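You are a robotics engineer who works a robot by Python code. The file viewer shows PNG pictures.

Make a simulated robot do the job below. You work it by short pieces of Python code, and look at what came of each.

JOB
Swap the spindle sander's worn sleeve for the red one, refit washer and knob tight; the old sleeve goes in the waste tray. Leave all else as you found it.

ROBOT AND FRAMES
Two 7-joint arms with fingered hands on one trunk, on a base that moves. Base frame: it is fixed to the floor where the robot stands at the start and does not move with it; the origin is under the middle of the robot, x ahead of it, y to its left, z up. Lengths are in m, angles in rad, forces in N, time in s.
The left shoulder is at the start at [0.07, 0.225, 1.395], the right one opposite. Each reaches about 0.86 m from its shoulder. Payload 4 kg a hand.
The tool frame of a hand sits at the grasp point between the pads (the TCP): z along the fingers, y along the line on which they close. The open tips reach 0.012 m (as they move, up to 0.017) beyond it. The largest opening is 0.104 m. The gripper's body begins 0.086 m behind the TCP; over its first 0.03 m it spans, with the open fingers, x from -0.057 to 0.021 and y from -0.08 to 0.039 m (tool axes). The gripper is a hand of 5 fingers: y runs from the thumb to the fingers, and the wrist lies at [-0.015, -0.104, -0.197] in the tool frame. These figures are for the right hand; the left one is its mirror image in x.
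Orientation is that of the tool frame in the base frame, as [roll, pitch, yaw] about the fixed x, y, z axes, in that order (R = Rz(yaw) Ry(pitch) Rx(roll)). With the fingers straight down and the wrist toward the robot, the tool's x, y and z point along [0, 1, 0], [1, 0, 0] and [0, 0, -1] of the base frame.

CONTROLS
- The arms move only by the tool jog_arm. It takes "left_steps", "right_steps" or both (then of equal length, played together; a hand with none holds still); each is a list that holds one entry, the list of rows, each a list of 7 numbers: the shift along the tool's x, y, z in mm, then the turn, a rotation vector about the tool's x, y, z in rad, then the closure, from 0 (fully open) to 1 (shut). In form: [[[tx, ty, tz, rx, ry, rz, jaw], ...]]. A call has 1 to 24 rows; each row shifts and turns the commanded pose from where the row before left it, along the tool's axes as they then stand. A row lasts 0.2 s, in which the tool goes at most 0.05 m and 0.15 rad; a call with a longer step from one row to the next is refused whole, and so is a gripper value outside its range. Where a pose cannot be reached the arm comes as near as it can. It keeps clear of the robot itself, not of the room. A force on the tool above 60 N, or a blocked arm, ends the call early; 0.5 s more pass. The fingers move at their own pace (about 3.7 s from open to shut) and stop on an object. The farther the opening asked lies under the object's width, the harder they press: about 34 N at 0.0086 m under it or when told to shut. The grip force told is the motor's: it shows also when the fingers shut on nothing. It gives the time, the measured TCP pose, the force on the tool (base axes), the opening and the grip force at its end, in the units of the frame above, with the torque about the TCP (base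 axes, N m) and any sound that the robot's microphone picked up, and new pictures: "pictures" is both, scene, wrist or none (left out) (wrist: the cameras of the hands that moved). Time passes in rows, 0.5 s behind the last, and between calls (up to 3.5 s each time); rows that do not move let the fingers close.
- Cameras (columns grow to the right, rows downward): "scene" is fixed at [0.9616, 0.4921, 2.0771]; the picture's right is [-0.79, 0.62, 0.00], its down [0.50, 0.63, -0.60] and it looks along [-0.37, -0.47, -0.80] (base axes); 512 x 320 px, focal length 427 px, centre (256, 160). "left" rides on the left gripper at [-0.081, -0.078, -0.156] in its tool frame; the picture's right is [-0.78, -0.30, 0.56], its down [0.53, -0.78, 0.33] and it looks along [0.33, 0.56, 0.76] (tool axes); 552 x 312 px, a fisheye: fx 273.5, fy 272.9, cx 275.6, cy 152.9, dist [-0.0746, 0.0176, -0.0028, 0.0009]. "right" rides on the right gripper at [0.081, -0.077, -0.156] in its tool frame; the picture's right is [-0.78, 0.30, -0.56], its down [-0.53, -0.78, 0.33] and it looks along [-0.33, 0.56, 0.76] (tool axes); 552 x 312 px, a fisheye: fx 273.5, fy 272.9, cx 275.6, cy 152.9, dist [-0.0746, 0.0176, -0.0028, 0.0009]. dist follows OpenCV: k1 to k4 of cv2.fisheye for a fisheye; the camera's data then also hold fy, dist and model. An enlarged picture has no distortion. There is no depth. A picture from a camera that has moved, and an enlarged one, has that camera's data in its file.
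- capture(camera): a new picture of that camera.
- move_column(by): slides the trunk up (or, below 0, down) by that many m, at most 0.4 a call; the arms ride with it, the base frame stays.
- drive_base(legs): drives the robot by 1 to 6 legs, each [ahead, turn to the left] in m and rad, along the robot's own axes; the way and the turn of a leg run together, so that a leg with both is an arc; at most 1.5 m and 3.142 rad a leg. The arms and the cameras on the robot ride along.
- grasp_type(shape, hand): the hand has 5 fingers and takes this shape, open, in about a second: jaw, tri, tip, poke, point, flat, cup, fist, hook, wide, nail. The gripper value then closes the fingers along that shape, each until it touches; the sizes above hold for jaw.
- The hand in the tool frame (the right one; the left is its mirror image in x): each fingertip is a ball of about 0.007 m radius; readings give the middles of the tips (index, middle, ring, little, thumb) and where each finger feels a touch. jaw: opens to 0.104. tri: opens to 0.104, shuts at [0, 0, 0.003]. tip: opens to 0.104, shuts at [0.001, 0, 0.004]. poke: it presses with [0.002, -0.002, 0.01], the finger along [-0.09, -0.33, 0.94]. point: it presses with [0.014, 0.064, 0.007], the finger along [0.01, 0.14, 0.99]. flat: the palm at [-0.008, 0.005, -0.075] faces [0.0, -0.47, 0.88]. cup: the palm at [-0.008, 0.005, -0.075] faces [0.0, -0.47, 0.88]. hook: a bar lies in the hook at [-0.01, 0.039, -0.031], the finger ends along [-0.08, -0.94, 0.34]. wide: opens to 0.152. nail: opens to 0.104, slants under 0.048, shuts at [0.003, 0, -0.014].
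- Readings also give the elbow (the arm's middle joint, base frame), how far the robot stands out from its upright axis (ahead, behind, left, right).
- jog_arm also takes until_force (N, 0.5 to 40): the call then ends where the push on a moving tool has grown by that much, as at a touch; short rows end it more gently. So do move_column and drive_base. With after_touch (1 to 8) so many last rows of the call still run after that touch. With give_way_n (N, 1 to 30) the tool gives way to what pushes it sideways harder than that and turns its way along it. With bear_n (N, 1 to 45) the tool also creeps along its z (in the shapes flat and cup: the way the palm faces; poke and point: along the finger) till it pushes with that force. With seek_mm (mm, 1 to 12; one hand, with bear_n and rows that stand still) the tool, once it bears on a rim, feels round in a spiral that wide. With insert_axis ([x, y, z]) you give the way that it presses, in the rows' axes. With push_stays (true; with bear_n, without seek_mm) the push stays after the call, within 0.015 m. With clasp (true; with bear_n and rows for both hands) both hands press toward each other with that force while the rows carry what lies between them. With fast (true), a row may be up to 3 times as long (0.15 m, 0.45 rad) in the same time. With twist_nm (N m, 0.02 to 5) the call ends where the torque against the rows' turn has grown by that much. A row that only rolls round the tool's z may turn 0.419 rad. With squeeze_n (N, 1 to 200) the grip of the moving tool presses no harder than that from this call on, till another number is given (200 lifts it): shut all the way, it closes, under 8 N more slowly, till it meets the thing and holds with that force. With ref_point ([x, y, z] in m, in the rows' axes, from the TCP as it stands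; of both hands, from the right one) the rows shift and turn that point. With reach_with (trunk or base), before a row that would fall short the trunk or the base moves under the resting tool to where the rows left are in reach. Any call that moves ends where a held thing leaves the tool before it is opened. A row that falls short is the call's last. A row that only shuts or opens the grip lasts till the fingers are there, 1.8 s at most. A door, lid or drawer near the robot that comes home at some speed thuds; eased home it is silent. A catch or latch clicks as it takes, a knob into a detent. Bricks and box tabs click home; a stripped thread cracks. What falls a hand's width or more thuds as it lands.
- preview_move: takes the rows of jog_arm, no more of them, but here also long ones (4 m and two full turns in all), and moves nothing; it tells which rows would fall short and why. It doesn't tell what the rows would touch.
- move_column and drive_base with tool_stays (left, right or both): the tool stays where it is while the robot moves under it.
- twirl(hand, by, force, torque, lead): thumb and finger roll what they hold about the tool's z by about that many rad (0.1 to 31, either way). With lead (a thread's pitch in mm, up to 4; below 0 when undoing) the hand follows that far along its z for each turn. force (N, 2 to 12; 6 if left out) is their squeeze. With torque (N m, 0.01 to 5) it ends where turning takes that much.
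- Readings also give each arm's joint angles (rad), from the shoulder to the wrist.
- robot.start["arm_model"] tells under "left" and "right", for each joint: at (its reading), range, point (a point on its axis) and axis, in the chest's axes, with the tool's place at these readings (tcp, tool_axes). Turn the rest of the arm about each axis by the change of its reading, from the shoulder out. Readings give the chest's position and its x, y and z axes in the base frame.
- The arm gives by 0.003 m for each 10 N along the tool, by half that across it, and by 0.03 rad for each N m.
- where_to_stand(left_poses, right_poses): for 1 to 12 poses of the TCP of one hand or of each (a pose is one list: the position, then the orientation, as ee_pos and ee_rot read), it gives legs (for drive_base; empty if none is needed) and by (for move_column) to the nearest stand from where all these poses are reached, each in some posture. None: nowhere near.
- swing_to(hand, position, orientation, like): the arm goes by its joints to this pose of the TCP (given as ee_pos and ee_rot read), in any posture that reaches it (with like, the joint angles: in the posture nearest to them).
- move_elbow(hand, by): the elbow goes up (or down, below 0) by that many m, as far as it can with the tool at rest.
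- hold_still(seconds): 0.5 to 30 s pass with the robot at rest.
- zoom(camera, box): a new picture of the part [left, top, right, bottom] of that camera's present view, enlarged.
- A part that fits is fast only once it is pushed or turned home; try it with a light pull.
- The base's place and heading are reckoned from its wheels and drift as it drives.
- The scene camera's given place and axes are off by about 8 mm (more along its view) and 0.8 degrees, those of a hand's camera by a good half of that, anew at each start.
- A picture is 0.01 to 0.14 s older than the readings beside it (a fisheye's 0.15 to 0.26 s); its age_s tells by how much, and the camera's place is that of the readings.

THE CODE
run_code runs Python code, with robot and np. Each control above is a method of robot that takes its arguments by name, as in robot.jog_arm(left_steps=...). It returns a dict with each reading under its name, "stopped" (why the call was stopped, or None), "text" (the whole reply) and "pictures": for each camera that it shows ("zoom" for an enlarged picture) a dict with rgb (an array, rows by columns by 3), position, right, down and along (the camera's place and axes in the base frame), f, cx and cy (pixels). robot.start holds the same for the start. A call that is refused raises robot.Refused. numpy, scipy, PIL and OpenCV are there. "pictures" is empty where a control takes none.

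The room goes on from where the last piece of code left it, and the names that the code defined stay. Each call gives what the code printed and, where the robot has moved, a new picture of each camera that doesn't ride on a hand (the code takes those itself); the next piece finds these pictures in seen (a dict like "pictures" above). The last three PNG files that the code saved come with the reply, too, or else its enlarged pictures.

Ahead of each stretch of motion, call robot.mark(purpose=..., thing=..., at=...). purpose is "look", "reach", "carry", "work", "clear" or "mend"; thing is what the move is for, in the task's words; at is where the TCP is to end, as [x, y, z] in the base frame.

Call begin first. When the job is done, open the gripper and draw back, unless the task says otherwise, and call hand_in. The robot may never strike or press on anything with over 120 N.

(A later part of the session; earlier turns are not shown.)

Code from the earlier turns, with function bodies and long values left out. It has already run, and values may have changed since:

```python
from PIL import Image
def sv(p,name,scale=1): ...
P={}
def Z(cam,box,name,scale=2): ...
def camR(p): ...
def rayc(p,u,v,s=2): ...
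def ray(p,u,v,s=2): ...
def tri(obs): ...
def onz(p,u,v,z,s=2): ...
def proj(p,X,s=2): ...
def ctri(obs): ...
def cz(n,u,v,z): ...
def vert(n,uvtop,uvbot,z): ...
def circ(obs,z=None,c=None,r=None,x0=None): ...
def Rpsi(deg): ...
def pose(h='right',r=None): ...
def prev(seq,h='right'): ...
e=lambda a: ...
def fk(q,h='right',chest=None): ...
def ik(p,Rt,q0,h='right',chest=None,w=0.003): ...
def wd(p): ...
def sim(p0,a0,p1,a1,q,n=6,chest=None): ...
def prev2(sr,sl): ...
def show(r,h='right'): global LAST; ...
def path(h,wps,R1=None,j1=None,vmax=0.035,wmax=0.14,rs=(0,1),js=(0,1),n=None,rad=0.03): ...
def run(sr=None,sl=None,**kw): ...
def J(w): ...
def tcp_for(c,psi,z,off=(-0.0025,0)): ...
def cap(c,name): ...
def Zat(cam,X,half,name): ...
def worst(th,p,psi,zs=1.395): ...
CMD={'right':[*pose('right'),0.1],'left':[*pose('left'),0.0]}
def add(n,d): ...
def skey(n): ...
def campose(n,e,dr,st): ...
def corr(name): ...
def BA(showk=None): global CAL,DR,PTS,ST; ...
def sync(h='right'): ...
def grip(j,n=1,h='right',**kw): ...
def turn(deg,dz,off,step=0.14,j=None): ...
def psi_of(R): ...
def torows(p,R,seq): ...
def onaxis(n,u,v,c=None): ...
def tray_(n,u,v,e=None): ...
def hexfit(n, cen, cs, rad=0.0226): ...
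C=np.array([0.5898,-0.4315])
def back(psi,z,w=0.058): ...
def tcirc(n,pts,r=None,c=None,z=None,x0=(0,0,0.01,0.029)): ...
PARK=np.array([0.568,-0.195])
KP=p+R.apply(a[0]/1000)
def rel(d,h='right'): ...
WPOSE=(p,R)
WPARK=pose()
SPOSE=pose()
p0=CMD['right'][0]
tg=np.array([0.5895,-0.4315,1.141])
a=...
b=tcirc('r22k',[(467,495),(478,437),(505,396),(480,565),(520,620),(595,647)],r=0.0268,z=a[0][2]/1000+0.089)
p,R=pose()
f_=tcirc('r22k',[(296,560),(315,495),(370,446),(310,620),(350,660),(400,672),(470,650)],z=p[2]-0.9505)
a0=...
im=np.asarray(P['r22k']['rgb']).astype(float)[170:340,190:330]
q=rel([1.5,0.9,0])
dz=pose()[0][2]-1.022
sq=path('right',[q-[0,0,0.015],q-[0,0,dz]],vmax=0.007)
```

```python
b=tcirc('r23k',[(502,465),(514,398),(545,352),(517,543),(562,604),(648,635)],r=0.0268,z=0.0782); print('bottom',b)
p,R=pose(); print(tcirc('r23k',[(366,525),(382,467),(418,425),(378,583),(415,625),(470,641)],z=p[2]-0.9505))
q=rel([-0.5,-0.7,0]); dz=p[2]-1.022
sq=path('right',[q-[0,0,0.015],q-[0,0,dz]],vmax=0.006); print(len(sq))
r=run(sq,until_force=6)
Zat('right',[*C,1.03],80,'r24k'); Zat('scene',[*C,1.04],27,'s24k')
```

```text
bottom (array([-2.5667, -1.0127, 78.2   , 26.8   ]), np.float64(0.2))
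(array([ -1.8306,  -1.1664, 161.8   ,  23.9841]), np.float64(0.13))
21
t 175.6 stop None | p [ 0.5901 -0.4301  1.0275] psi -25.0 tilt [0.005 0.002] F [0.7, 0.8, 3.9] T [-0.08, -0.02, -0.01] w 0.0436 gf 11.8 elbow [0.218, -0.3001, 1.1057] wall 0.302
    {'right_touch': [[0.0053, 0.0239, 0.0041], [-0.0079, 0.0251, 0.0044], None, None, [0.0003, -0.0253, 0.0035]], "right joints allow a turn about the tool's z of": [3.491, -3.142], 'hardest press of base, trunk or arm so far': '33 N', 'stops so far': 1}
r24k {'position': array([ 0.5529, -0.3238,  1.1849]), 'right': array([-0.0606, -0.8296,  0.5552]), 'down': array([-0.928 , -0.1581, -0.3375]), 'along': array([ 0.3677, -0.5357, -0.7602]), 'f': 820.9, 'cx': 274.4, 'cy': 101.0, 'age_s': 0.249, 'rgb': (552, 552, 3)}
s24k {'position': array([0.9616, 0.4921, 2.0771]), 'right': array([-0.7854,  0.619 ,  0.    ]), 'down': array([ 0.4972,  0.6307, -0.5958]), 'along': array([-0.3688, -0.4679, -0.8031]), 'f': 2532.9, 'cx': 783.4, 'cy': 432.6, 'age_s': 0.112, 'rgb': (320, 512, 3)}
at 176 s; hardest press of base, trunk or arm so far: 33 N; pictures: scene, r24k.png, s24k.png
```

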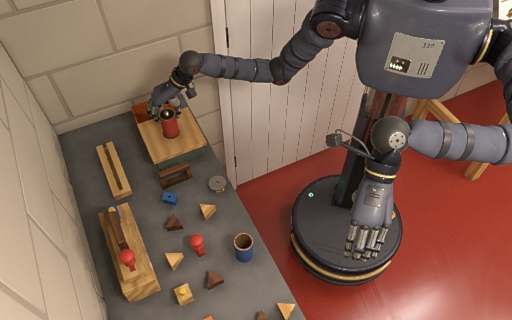

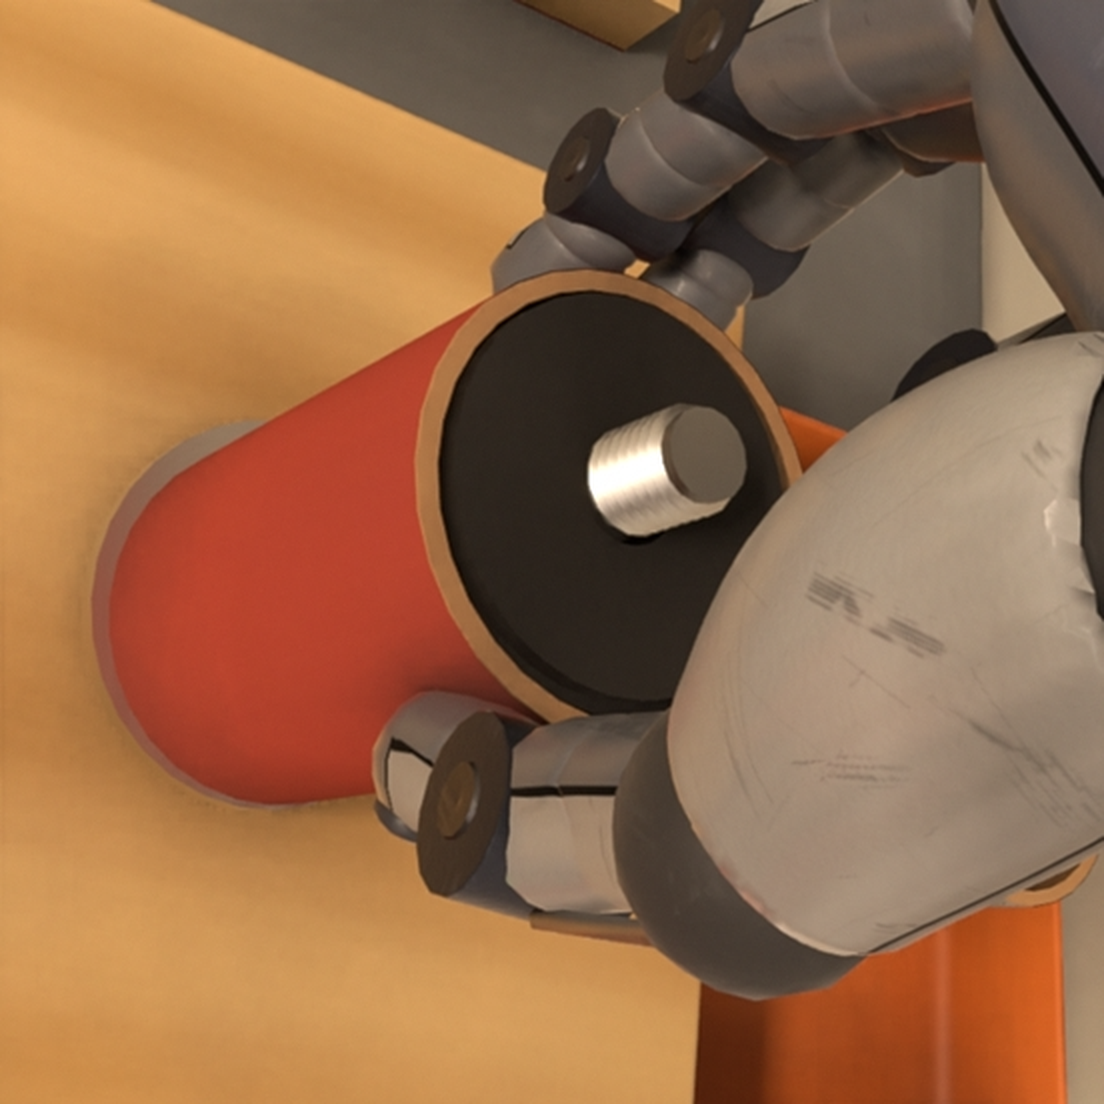

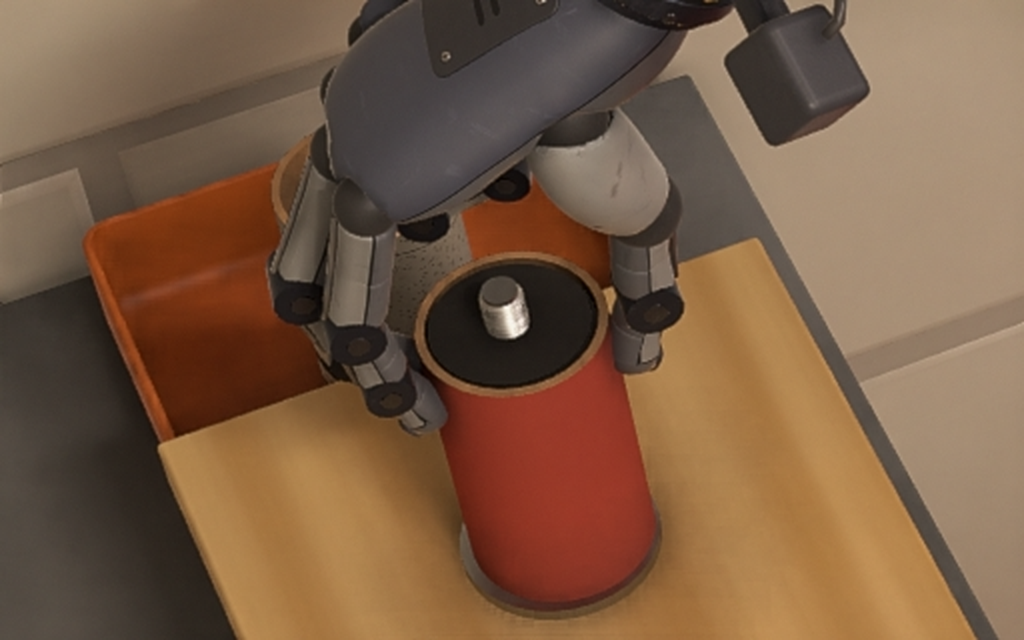

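```python
robot.mark(purpose='clear',thing='red sleeve',at=[0.590,-0.431,1.09])
r=grip(J(0.072),1); sync(); p0=CMD['right'][0]
robot.mark(purpose='reach',thing='washer',at=list(map(float,WPARK[0])))
tg=WPARK[0]+[0,0,0.022]
if r['right_gripper_width']>0.066:
    r=run(path('right',[p0+[0,0,0.065],[0.578,-0.30,1.085],[tg[0],tg[1],0.99],tg],Rpsi(0),J(0.075),rs=(0.2,0.8),rad=0.04))
    sync()
    r=run(path('right',[WPARK[0]+[0,0,0.01],WPARK[0]+[0,0,0.0005]],None,J(0.068),vmax=0.008))
    if not r['stopped']: r=grip(1.0,1,squeeze_n=9)
Zat('right',[*PARK,0.88],80,'r25k'); Zat('scene',[*C,1.04],27,'s25k'); Zat('scene',[*PARK,0.88],27,'s25p')
```

```text
t 177.5 stop None | p [ 0.5902 -0.4315  1.027 ] psi -25.0 tilt [0.005 0.002] F [0.1, 0.6, 0.4] T [0.0, 0.03, 0.01] w 0.0739 gf 0.3 elbow [0.2194, -0.3017, 1.1069] wall 0.301
    {'left_mean force': [0.03, 0.11, -0.02], 'right_mean force': [0.09, 0.11, 0.88], "right joints allow a turn about the tool's z of": [3.491, -3.142], 'hardest press of base, trunk or arm so far': '33 N', 'stops so far': 1}
t 181.1 stop None | p [ 0.5669 -0.1948  0.9066] psi -0.3 tilt [-0.007  0.002] F [-0.6, -0.2, -0.9] T [0.03, 0.0, 0.01] w 0.0767 gf 0.1 elbow [0.1584, -0.2677, 1.0879] wall 0.321
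    {"right joints allow a turn about the tool's z of": [3.84, -3.665], 'hardest press of base, trunk or arm so far': '33 N', 'stops so far': 1}
t 182.3 stop None | p [ 0.568  -0.1987  0.8858] psi -0.3 tilt [-0.009  0.002] F [-0.3, -0.3, -0.8] T [0.02, 0.05, 0.0] w 0.0683 gf 0.1 elbow [0.1578, -0.263, 1.0878] wall 0.326
    {"right joints allow a turn about the tool's z of": [3.665, -3.665], 'hardest press of base, trunk or arm so far': '33 N', 'stops so far': 1}
t 184.0 stop None | p [ 0.568  -0.1988  0.8858] psi -0.3 tilt [-0.009  0.002] F [0.8, 0.1, 0.0] T [0.02, -0.01, -0.01] w 0.0505 gf 9.0 elbow [0.1578, -0.263, 1.0878] wall 0.326
    {'left_mean force': [0.02, -0.02, -0.02], 'right_mean force': [0.04, 0.09, -0.06], 'right_touch': [[0.0072, 0.0259, 0.0051], [-0.0076, 0.0266, 0.0024], None, None, [-0.0003, -0.029, 0.0028]], "right joints allow a turn about the tool's z of": [3.665, -3.665], 'hardest press of base, trunk or arm so far': '33 N', 'stops so far': 1}
r25k {'position': array([ 0.4909, -0.118 ,  1.0433]), 'right': array([ 0.2958, -0.7789,  0.553 ]), 'down': array([-0.7831, -0.5294, -0.3266]), 'along': array([ 0.5471, -0.3364, -0.7664]), 'f': 822.7, 'cx': 319.1, 'cy': 109.4, 'age_s': 0.235, 'rgb': (552, 552, 3)}
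s25k {'position': array([0.9616, 0.4921, 2.0771]), 'right': array([-0.7854,  0.619 ,  0.    ]), 'down': array([ 0.4972,  0.6307, -0.5958]), 'along': array([-0.3688, -0.4679, -0.8031]), 'f': 2532.9, 'cx': 783.4, 'cy': 432.6, 'age_s': 0.065, 'rgb': (320, 512, 3)}
s25p {'position': array([0.9616, 0.4921, 2.0771]), 'right': array([-0.7854,  0.619 ,  0.    ]), 'down': array([ 0.4972,  0.6307, -0.5958]), 'along': array([-0.3688, -0.4679, -0.8031]), 'f': 2532.9, 'cx': 481.2, 'cy': 11.9, 'age_s': 0.065, 'rgb': (320, 512, 3)}
at 184 s; hardest press of base, trunk or arm so far: 33 N; pictures: scene, r25k.png, s25k.png, s25p.png
```

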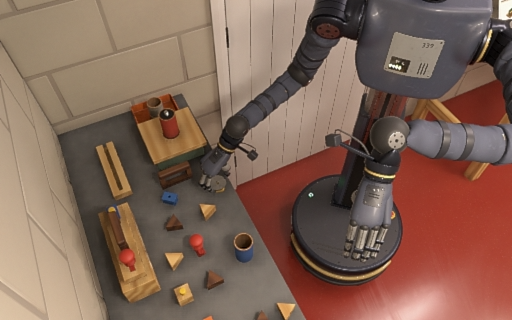

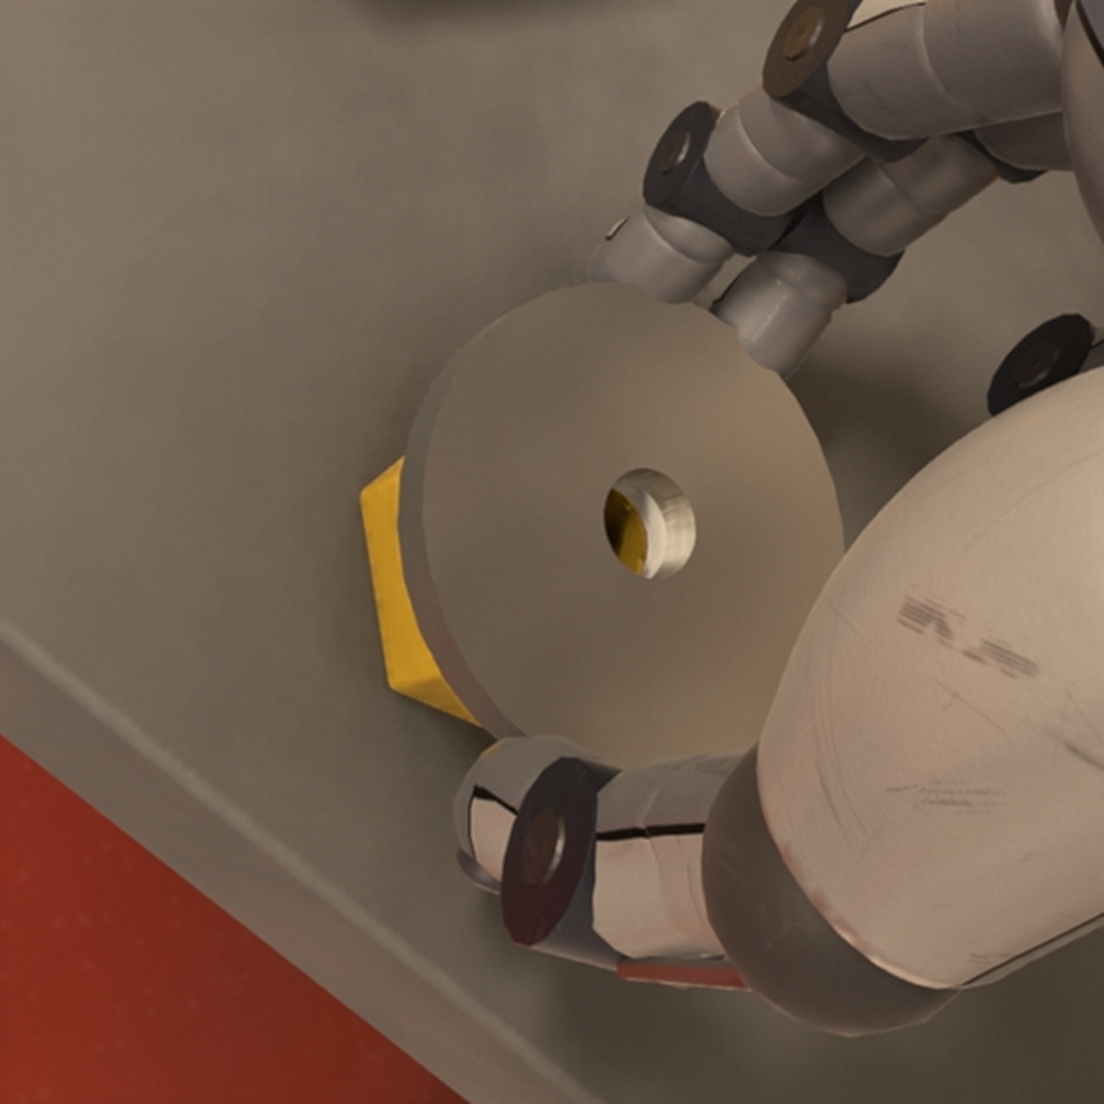

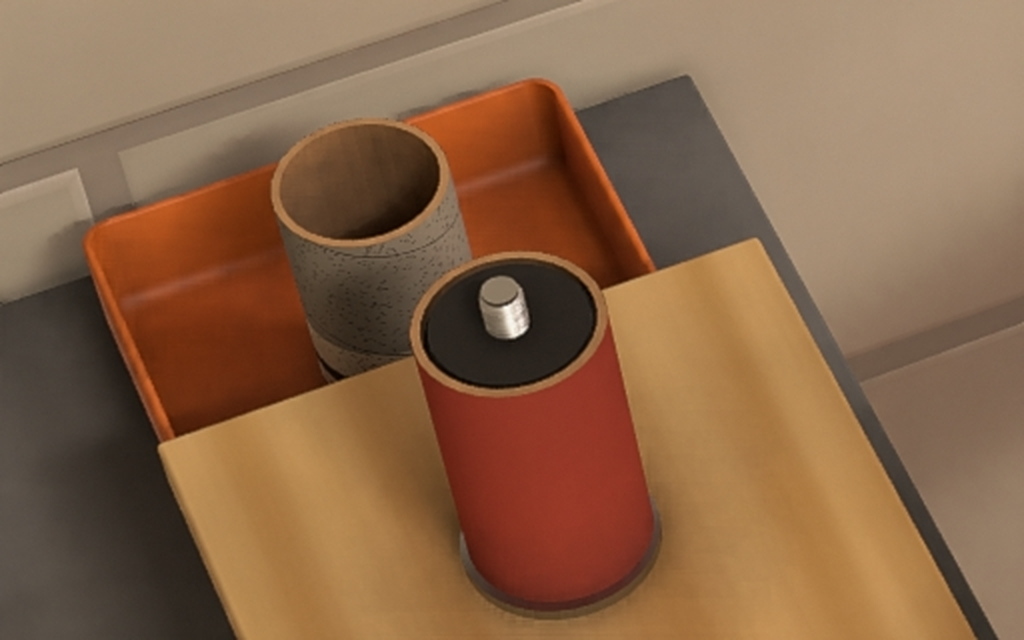

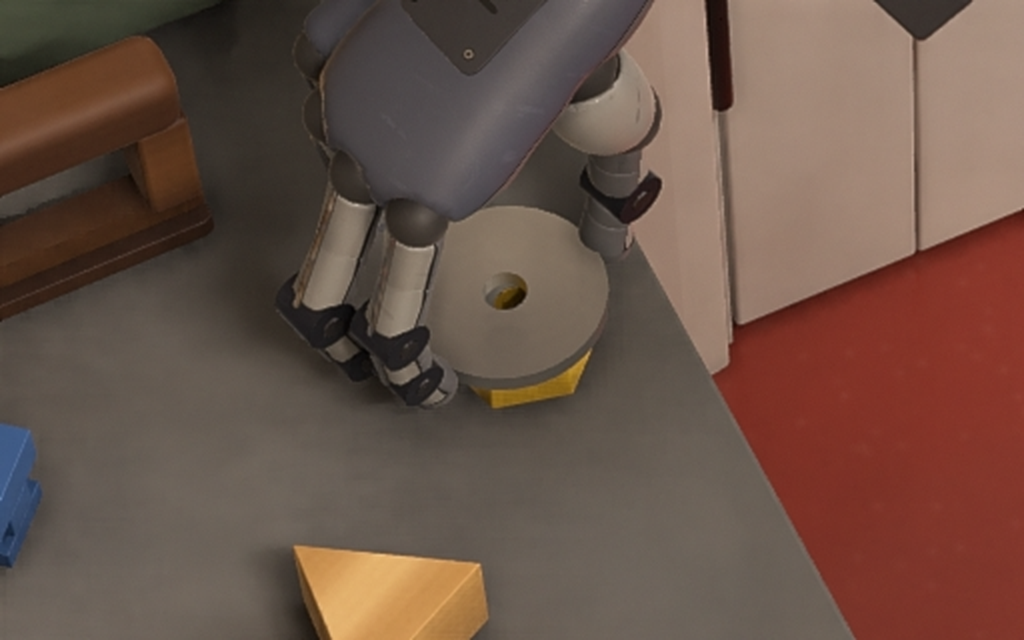

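```python
robot.mark(purpose='carry',thing='washer',at=list(map(float,WPOSE[0])))
p0=CMD['right'][0]; print(p0-pose()[0])
tg=np.array([0.5905,-0.4312,1.0665])
r=run(path('right',[p0+[0,0,0.11],[0.581,-0.32,1.088],tg+[0,0,0.02],tg],Rpsi(-15),rs=(0.2,0.85),rad=0.05,vmax=0.03))
Z('right',[235,160,320,245],'r26k'); Zat('scene',[*C,1.05],27,'s26k'); Zat('right',[*C,1.05],75,'r26w')
```

```text
[-0.0007  0.0018  0.0009]
t 187.9 stop None | p [ 0.591  -0.4314  1.0656] psi -14.8 tilt [-0.003  0.001] F [0.3, -0.2, -0.2] T [0.0, 0.03, 0.06] w 0.0488 gf 8.9 elbow [0.2103, -0.3532, 1.1422] wall 0.248
    {'right_touch': [[0.0074, 0.0261, 0.0041], [-0.0072, 0.0266, 0.0041], None, None, [0.0003, -0.0294, 0.0029]], "right joints allow a turn about the tool's z of": [3.665, -3.142], 'hardest press of base, trunk or arm so far': '33 N', 'stops so far': 1}
r26k {'position': array([ 0.538 , -0.3346,  1.222 ]), 'right': array([ 0.0886, -0.8265,  0.5559]), 'down': array([-0.8884, -0.3179, -0.3311]), 'along': array([ 0.4504, -0.4646, -0.7624]), 'f': 1660.7, 'cx': 263.5, 'cy': -43.4, 'age_s': 0.239, 'rgb': (552, 552, 3)}
s26k {'position': array([0.9616, 0.4921, 2.0771]), 'right': array([-0.7854,  0.619 ,  0.    ]), 'down': array([ 0.4972,  0.6307, -0.5958]), 'along': array([-0.3688, -0.4679, -0.8031]), 'f': 2532.9, 'cx': 789.3, 'cy': 444.4, 'age_s': 0.102, 'rgb': (320, 512, 3)}
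r26w {'position': array([ 0.538 , -0.3346,  1.222 ]), 'right': array([ 0.0886, -0.8265,  0.5559]), 'down': array([-0.8884, -0.3179, -0.3311]), 'along': array([ 0.4504, -0.4646, -0.7624]), 'f': 873.3, 'cx': 337.1, 'cy': 66.7, 'age_s': 0.239, 'rgb': (552, 552, 3)}
at 188 s; hardest press of base, trunk or arm so far: 33 N; pictures: scene, r26k.png, s26k.png, r26w.png
```

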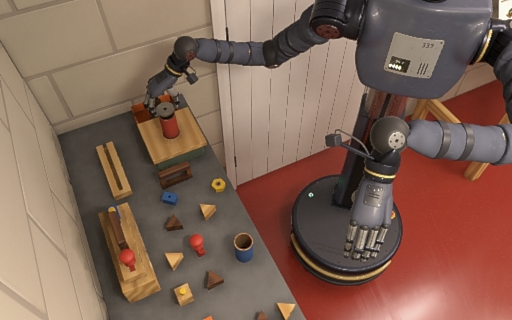

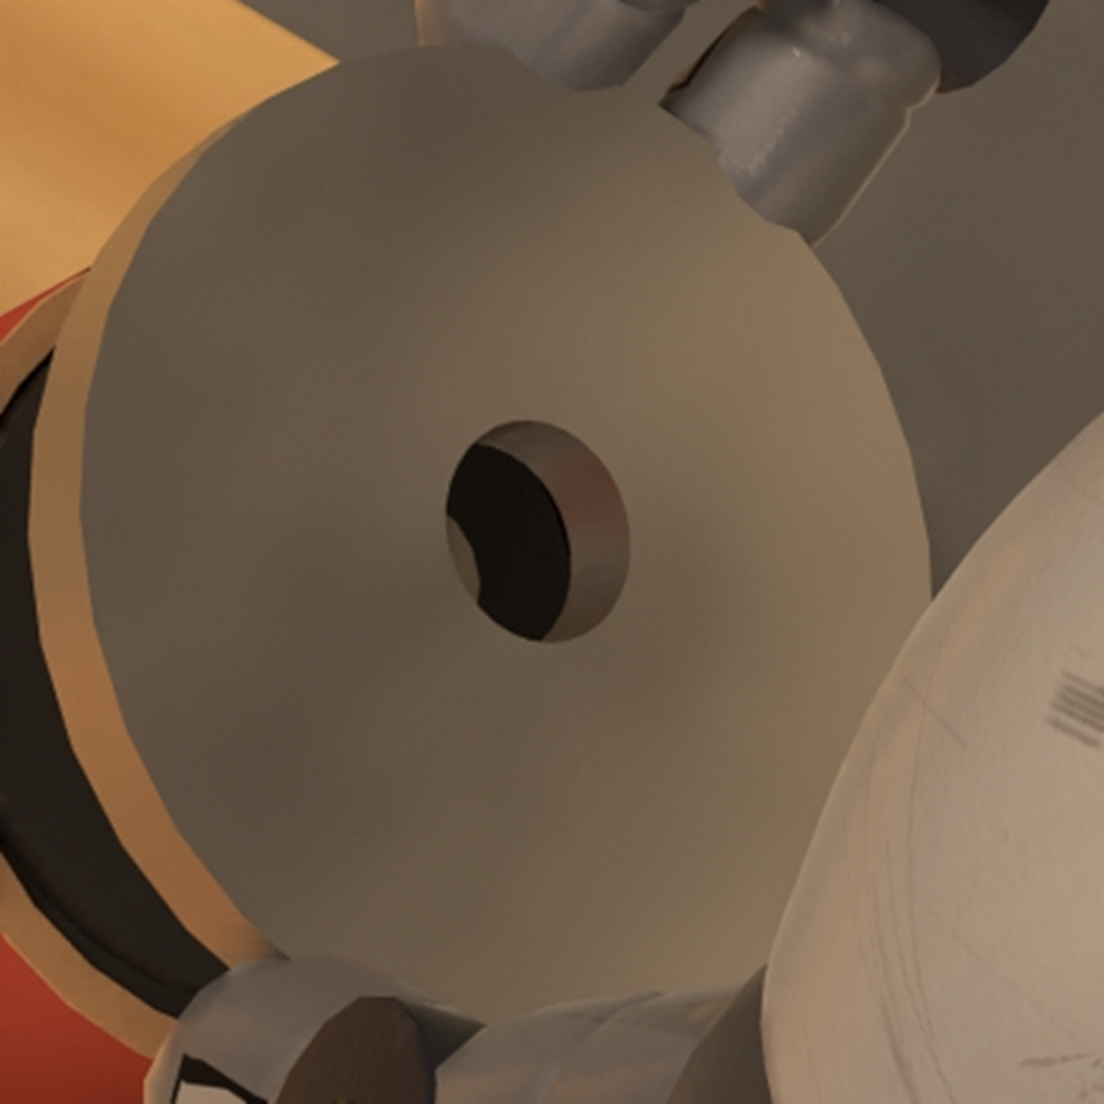

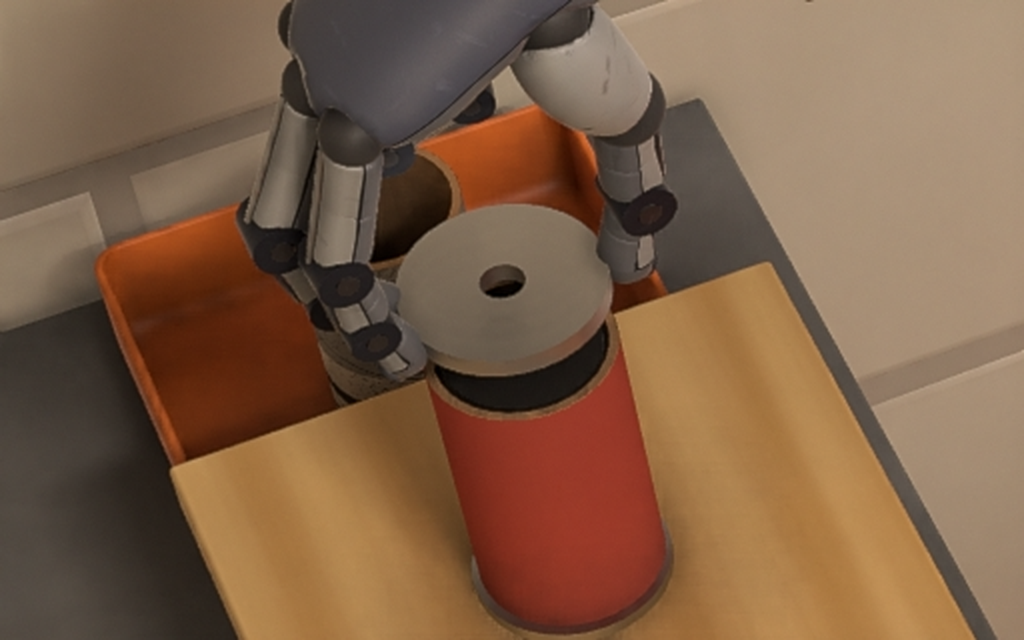

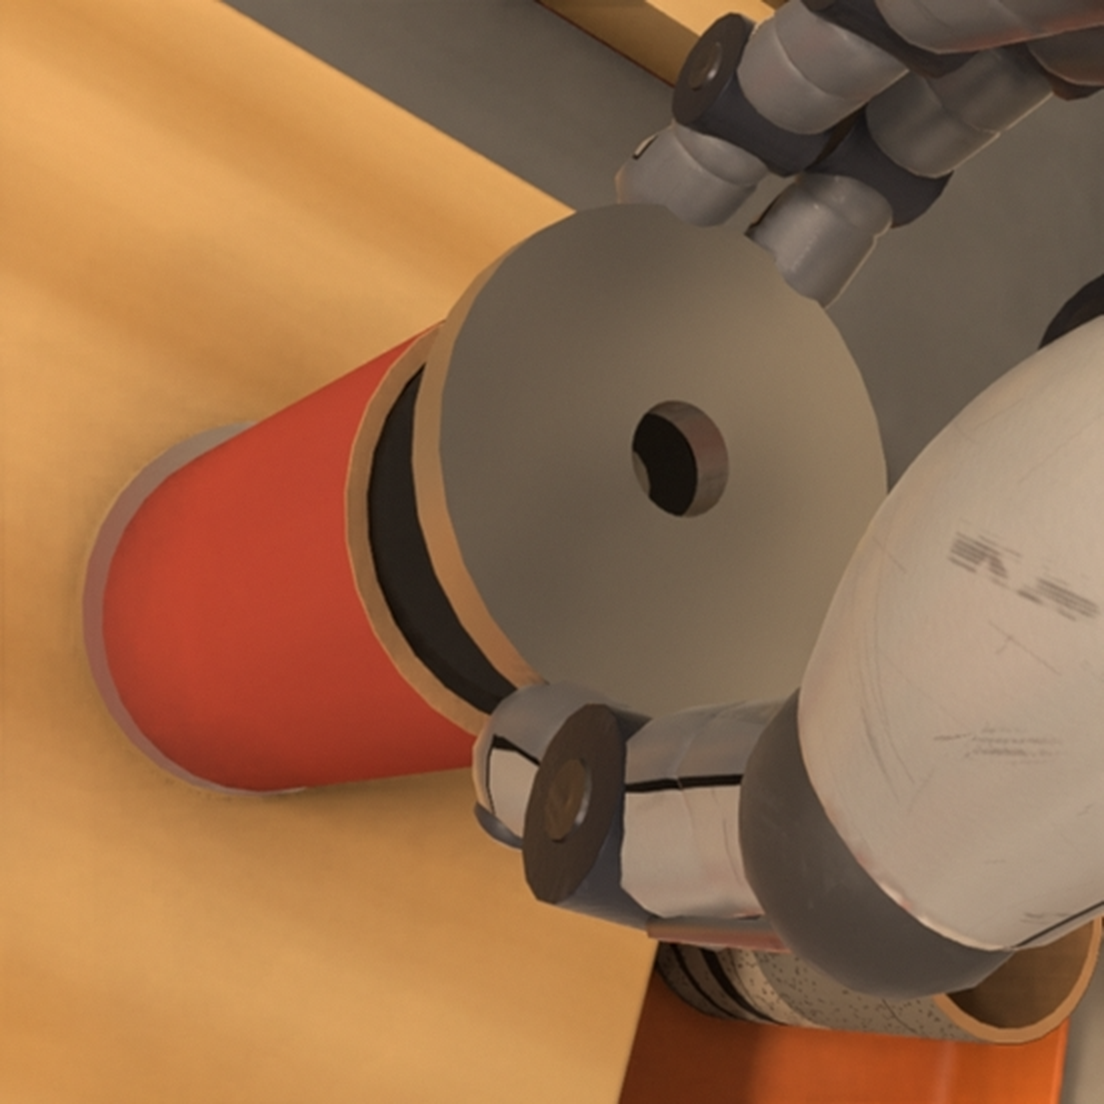

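```python
a=tcirc('r26k',[(450,45),(340,63),(200,160),(110,305),(79,510),(125,725),(245,920),(820,255),(880,365),(930,550)],r=0.02875); print(a)
h=tcirc('r26k',[(445,520),(480,440),(530,420),(595,452),(630,545),(600,622),(548,643),(480,605)],z=a[0][2]/1000,x0=(0,0,0,0.006)); print('hole',h)
s14=tcirc('r14k',[(625,455),(658,414),(705,470),(672,513),(637,495),(690,430)],z=-0.0015-0.008,x0=(0,0,0,0.005)); print('stud when seated',s14)
for z in (0.0105,0.0115): print(z,tcirc('r26k',[(449,515),(466,540),(477,570),(479,598)],z=z,r=s14[0][3]/1000,x0=(0,0,0,0.005)))
print('sleeve',tcirc('r26w',[(345,510),(360,420),(400,355),(360,600),(405,680),(470,735)],z=0.0245,r=0.0268))
for n,pts,z in [('r26w',[(83,600),(105,515),(170,448),(100,700),(160,770),(250,797)],1.0656),('r15k',[(88,608),(110,522),(175,455),(105,706),(165,777),(255,804)],1.0665),('r14k',[(70,605),(93,515),(160,447),(88,710),(150,785),(245,814)],1.0457)]: print(n,tcirc(n,pts,z=z-0.9505,r=0.0289))
```

```text
(array([ 0.1335, -1.3962, -2.6625, 28.75  ]), np.float64(0.12))
hole (array([ 0.2182, -1.3407, -2.6625,  6.2348]), np.float64(0.11))
stud when seated (array([-0.8074, -0.671 , -9.5   ,  5.1269]), np.float64(0.07))
0.0105 (array([ 0.6346, -2.0542, 10.5   ,  5.1269]), np.float64(0.05))
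0.0115 (array([ 0.1252, -1.5703, 11.5   ,  5.1269]), np.float64(0.05))
sleeve (array([-0.7298, -2.9084, 24.5   , 26.8   ]), np.float64(0.08))
r26w (array([ -0.3061,  -1.7063, 115.1   ,  28.9   ]), np.float64(0.25))
r15k (array([ -2.7093,  -1.5685, 116.    ,  28.9   ]), np.float64(0.24))
r14k (array([-2.0827, -1.4082, 95.2   , 28.9   ]), np.float64(0.4))
at 188 s; hardest press of base, trunk or arm so far: 33 N; pictures: none, as the robot has not moved
```

```python
q=rel([0.1,-0.3,0])
r=run(path('right',[q-[0,0,0.004],q-[0,0,0.025]],vmax=0.0022),until_force=3.5)
Zat('right',[*C,1.04],75,'r27w'); Zat('scene',[*C,1.05],27,'s27k')
```

```text
t 191.4 stop stopped in row 15 (right hand): the force on the tool changed by as much as was asked; the commanded pose now lies on the row's line, as far along as the tool got | p [ 0.591  -0.4325  1.0451] psi -14.8 tilt [-0.003  0.001] F [0.0, 0.4, 0.5] T [-0.03, 0.0, 0.03] w 0.0493 gf 9.0 elbow [0.2035, -0.346, 1.1331] wall 0.254
    {'right_touch': [[0.0068, 0.0259, 0.004], [-0.0075, 0.0256, 0.004], None, None, [-0.002, -0.0282, 0.0032]], "right joints allow a turn about the tool's z of": [3.665, -3.142], 'hardest press of base, trunk or arm so far': '33 N', 'stops so far': 1, 'stopped in row 15 (right hand)': "the force on the tool changed by as much as was asked; the commanded pose now lies on the row's line, as far along as the tool got"}
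r27w {'position': array([ 0.5368, -0.3338,  1.2017]), 'right': array([ 0.0888, -0.8269,  0.5552]), 'down': array([-0.8887, -0.3175, -0.3306]), 'along': array([ 0.4497, -0.4642, -0.7631]), 'f': 884.0, 'cx': 301.8, 'cy': 82.2, 'age_s': 0.239, 'rgb': (552, 552, 3)}
s27k {'position': array([0.9616, 0.4921, 2.0771]), 'right': array([-0.7854,  0.619 ,  0.    ]), 'down': array([ 0.4972,  0.6307, -0.5958]), 'along': array([-0.3688, -0.4679, -0.8031]), 'f': 2532.9, 'cx': 789.3, 'cy': 444.4, 'age_s': 0.102, 'rgb': (320, 512, 3)}
at 191 s; hardest press of base, trunk or arm so far: 33 N; pictures: scene, r27w.png, s27k.png
```

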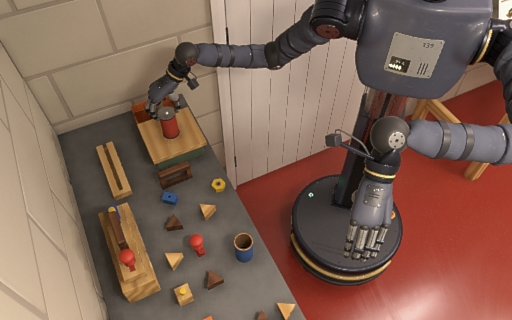

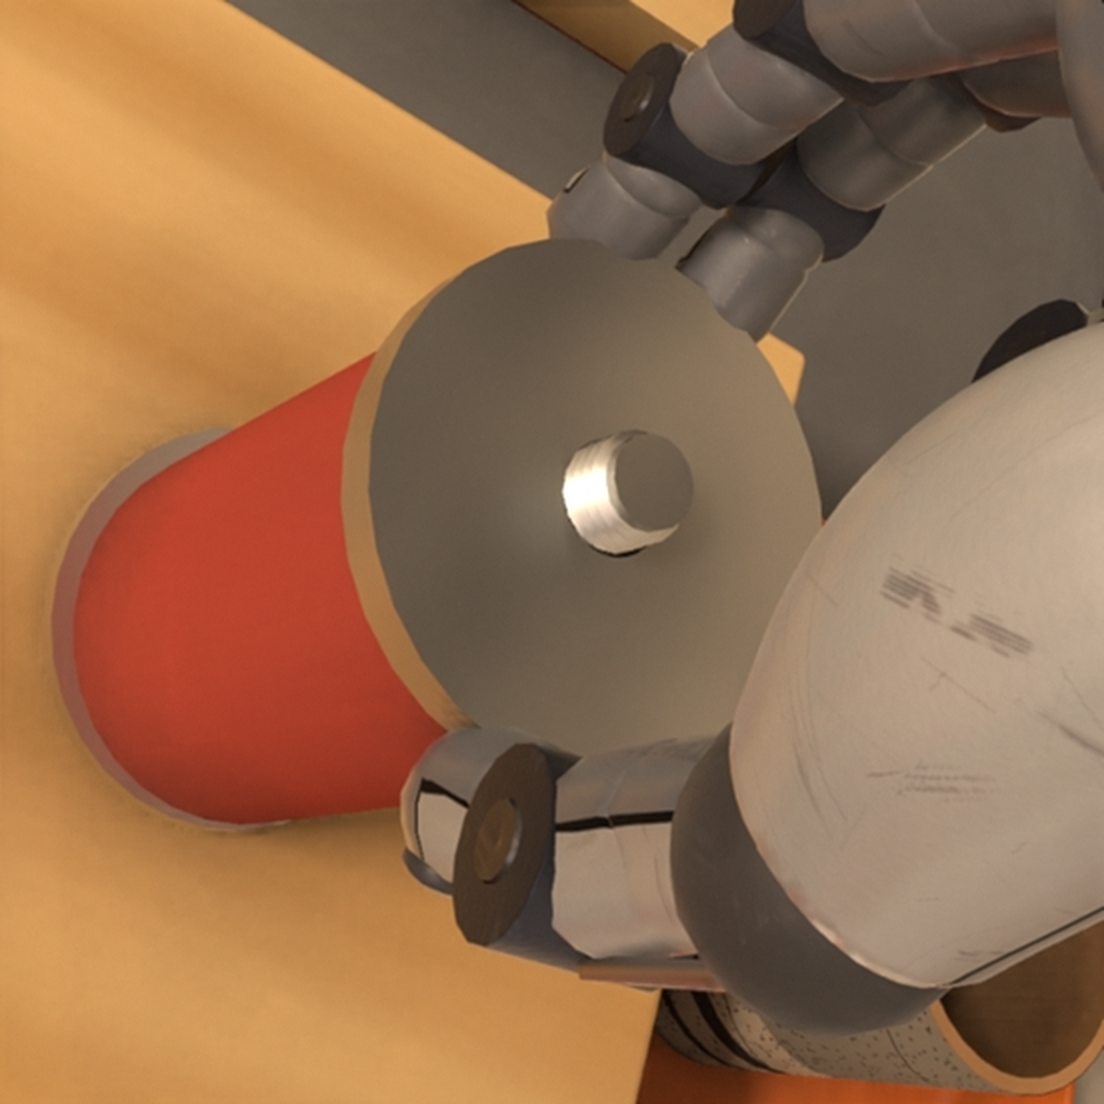

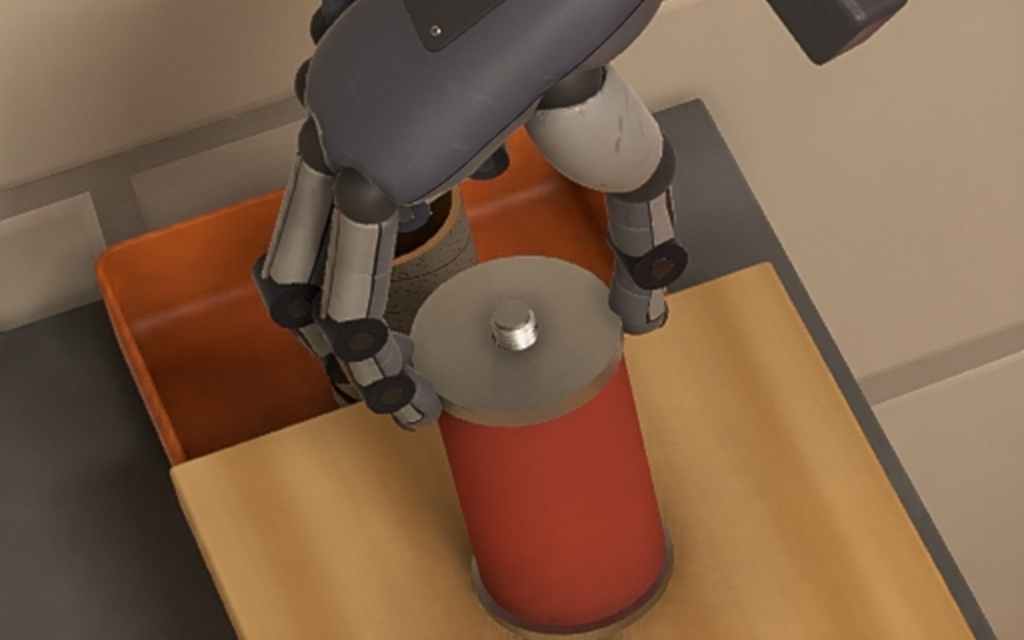

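```python
robot.mark(purpose='clear',thing='washer',at=[0.590,-0.431,1.085])
r=grip(J(0.072),1); p0=CMD['right'][0]
OFF=(-0.001,-0.0025)
tg=tcp_for(KP,4,0.900,OFF)
robot.mark(purpose='reach',thing='knob',at=[float(tg[0]),float(tg[1]),0.876])
if r['right_gripper_width']>0.066:
    r=run(path('right',[p0+[0,0,0.047],[0.578,-0.30,1.08],[tg[0],tg[1],0.99],tg],Rpsi(4),J(0.058),rs=(0.2,0.8),js=(0.3,0.8),rad=0.04))
Zat('right',KP,75,'r28k')
```

```text
t 192.6 stop None | p [ 0.592 -0.432  1.044] psi -14.8 tilt [-0.003  0.001] F [-0.1, -0.1, -0.1] T [0.01, 0.05, 0.01] w 0.0724 gf 0.0 elbow [0.2035, -0.346, 1.1331] wall 0.254
    {'left_mean force': [-0.12, -0.09, 0.29], 'right_mean force': [-0.21, -0.17, 0.87], "right joints allow a turn about the tool's z of": [3.665, -3.142], 'hardest press of base, trunk or arm so far': '33 N', 'stops so far': 1}
t 196.1 stop None | p [ 0.5684 -0.1973  0.8987] psi 3.9 tilt [-0.    -0.005] F [0.0, 0.0, -0.8] T [0.01, 0.01, -0.01] w 0.0581 gf 0.1 elbow [0.1606, -0.2697, 1.091] wall 0.320
    {"right joints allow a turn about the tool's z of": [1.222, -3.665], 'hardest press of base, trunk or arm so far': '33 N', 'stops so far': 1}
r28k {'position': array([ 0.4851, -0.1204,  1.0554]), 'right': array([ 0.3462, -0.7532,  0.5594]), 'down': array([-0.7388, -0.5864, -0.3323]), 'along': array([ 0.5783, -0.2982, -0.7593]), 'f': 869.1, 'cx': 337.3, 'cy': 59.8, 'age_s': 0.247, 'rgb': (552, 552, 3)}
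at 196 s; hardest press of base, trunk or arm so far: 33 N; pictures: scene, r28k.png
```

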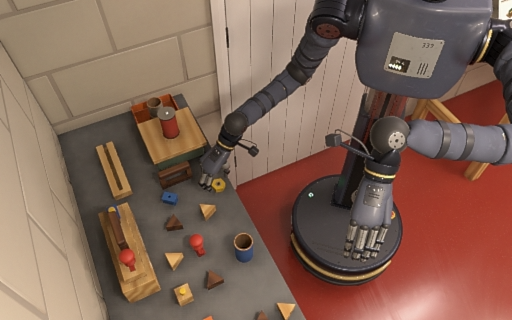

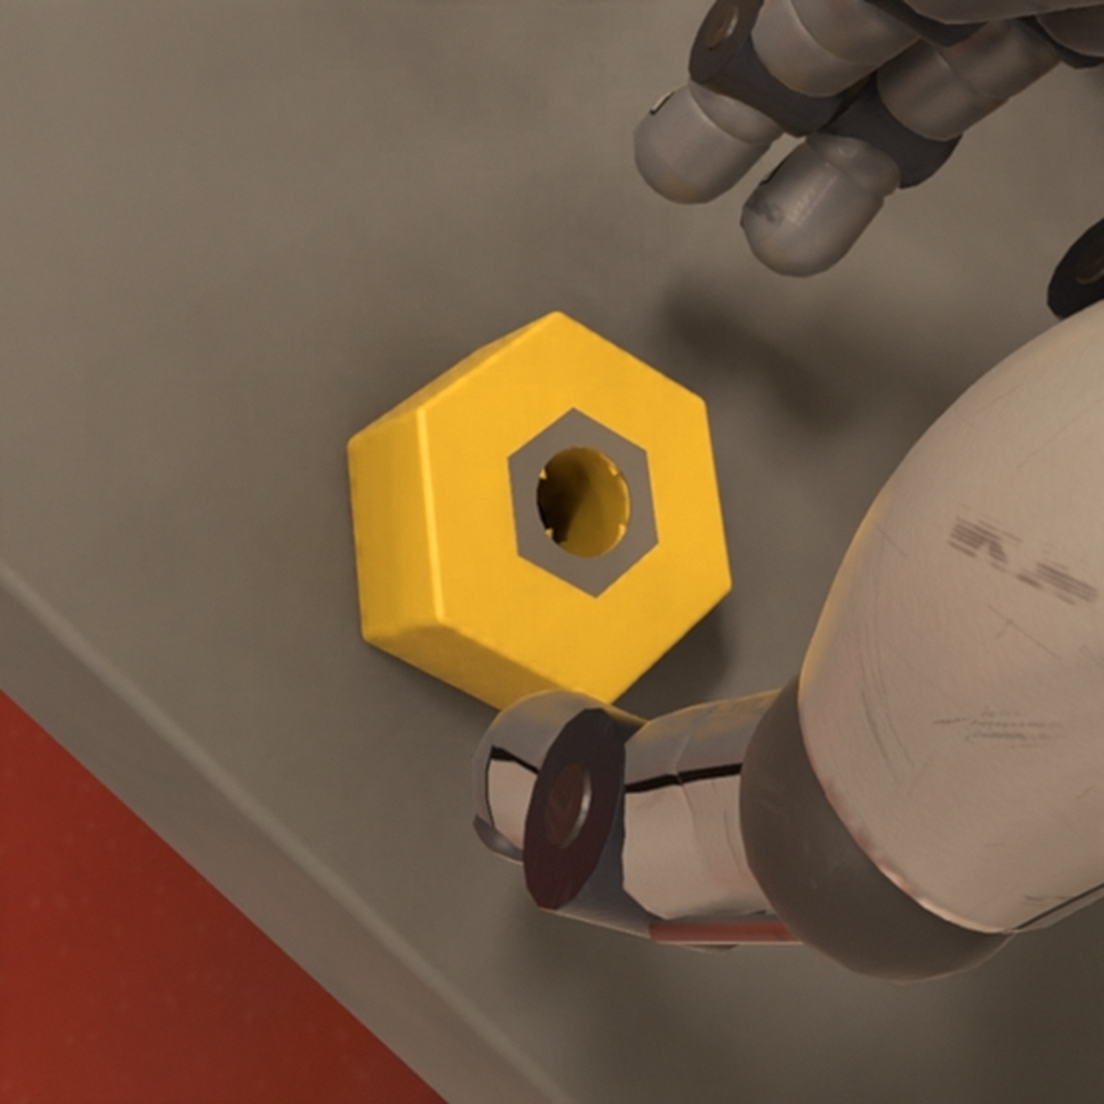

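```python
a=hexfit('r28k',(584,502),{0:(559,311),1:(706,402),2:(732,585),4:(440,619),5:(421,409)}); print(a)
d=a[0]-np.array([-1.0,-2.5,-5.0]); d[2]=min(d[2],1000*(pose()[0][2]-0.8762)); print(d)
r=run(path('right',[rel([d[0],d[1],10]),rel(d)],None,J(0.052),vmax=0.008))
if not r['stopped']: r=grip(1.0,1,squeeze_n=16)
if not r['stopped'] and abs(r['right_gripper_width']-0.032)<0.005:
    robot.mark(purpose='carry',thing='knob',at=[0.589,-0.429,1.068])
    sync(); p0=CMD['right'][0]
    tg=tcp_for(C,78.6,1.076,OFF)
    r=run(path('right',[p0+[0,0,0.12],[0.581,-0.32,1.098],tg+[0,0,0.02],tg],Rpsi(78.6),rs=(0.2,0.92),rad=0.05,vmax=0.032))
Zat('right',[*C,1.055],75,'r29k'); Zat('scene',[*C,1.05],27,'s29k')
```

```text
(array([-0.9856, -4.0654, 17.8679]), np.float64(-0.8), np.float64(0.23))
[ 0.0144 -1.5654 22.5   ]
t 197.1 stop None | p [ 0.5681 -0.1967  0.8768] psi 3.9 tilt [-0.    -0.003] F [0.1, -0.3, 0.6] T [0.01, -0.01, 0.01] w 0.0515 gf 0.1 elbow [0.1583, -0.2624, 1.0873] wall 0.326
    {"right joints allow a turn about the tool's z of": [0.873, -3.491], 'hardest press of base, trunk or arm so far': '33 N', 'stops so far': 1}
t 198.6 stop None | p [ 0.5678 -0.1969  0.8768] psi 3.9 tilt [ 0.001 -0.004] F [-0.2, -0.4, 0.1] T [0.02, -0.05, 0.0] w 0.0347 gf 15.8 elbow [0.1583, -0.2624, 1.0873] wall 0.326
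    {'left_mean force': [0.03, -0.1, 0.14], 'right_mean force': [0.13, -0.02, -0.01], 'right_touch': [[0.0093, 0.0187, 0.0037], [-0.0089, 0.0192, 0.0043], None, None, [0.0, -0.021, 0.0032]], "right joints allow a turn about the tool's z of": [0.873, -3.491], 'hardest press of base, trunk or arm so far': '33 N', 'stops so far': 1}
t 202.3 stop None | p [ 0.5892 -0.4294  1.0742] psi 78.4 tilt [0.006 0.001] F [0.6, -0.6, -0.4] T [0.02, -0.01, 0.0] w 0.0347 gf 15.8 elbow [0.2934, -0.4235, 1.2579] wall 0.197
    {'right_touch': [[0.0088, 0.0182, 0.0045], [-0.0091, 0.019, 0.0048], None, None, [-0.0003, -0.0213, 0.0036]], "right joints allow a turn about the tool's z of": [2.967, -1.571], 'hardest press of base, trunk or arm so far': '33 N', 'stops so far': 1}
r29k {'position': array([ 0.4933, -0.4911,  1.2315]), 'right': array([0.8165, 0.1322, 0.5619]), 'down': array([ 0.3692, -0.868 , -0.3322]), 'along': array([ 0.4439,  0.4786, -0.7576]), 'f': 871.2, 'cx': 345.0, 'cy': 66.5, 'age_s': 0.237, 'rgb': (552, 552, 3)}
s29k {'position': array([0.9616, 0.4921, 2.0771]), 'right': array([-0.7854,  0.619 ,  0.    ]), 'down': array([ 0.4972,  0.6307, -0.5958]), 'along': array([-0.3688, -0.4679, -0.8031]), 'f': 2532.9, 'cx': 789.3, 'cy': 444.4, 'age_s': 0.101, 'rgb': (320, 512, 3)}
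at 202 s; hardest press of base, trunk or arm so far: 33 N; pictures: scene, r29k.png, s29k.png
```

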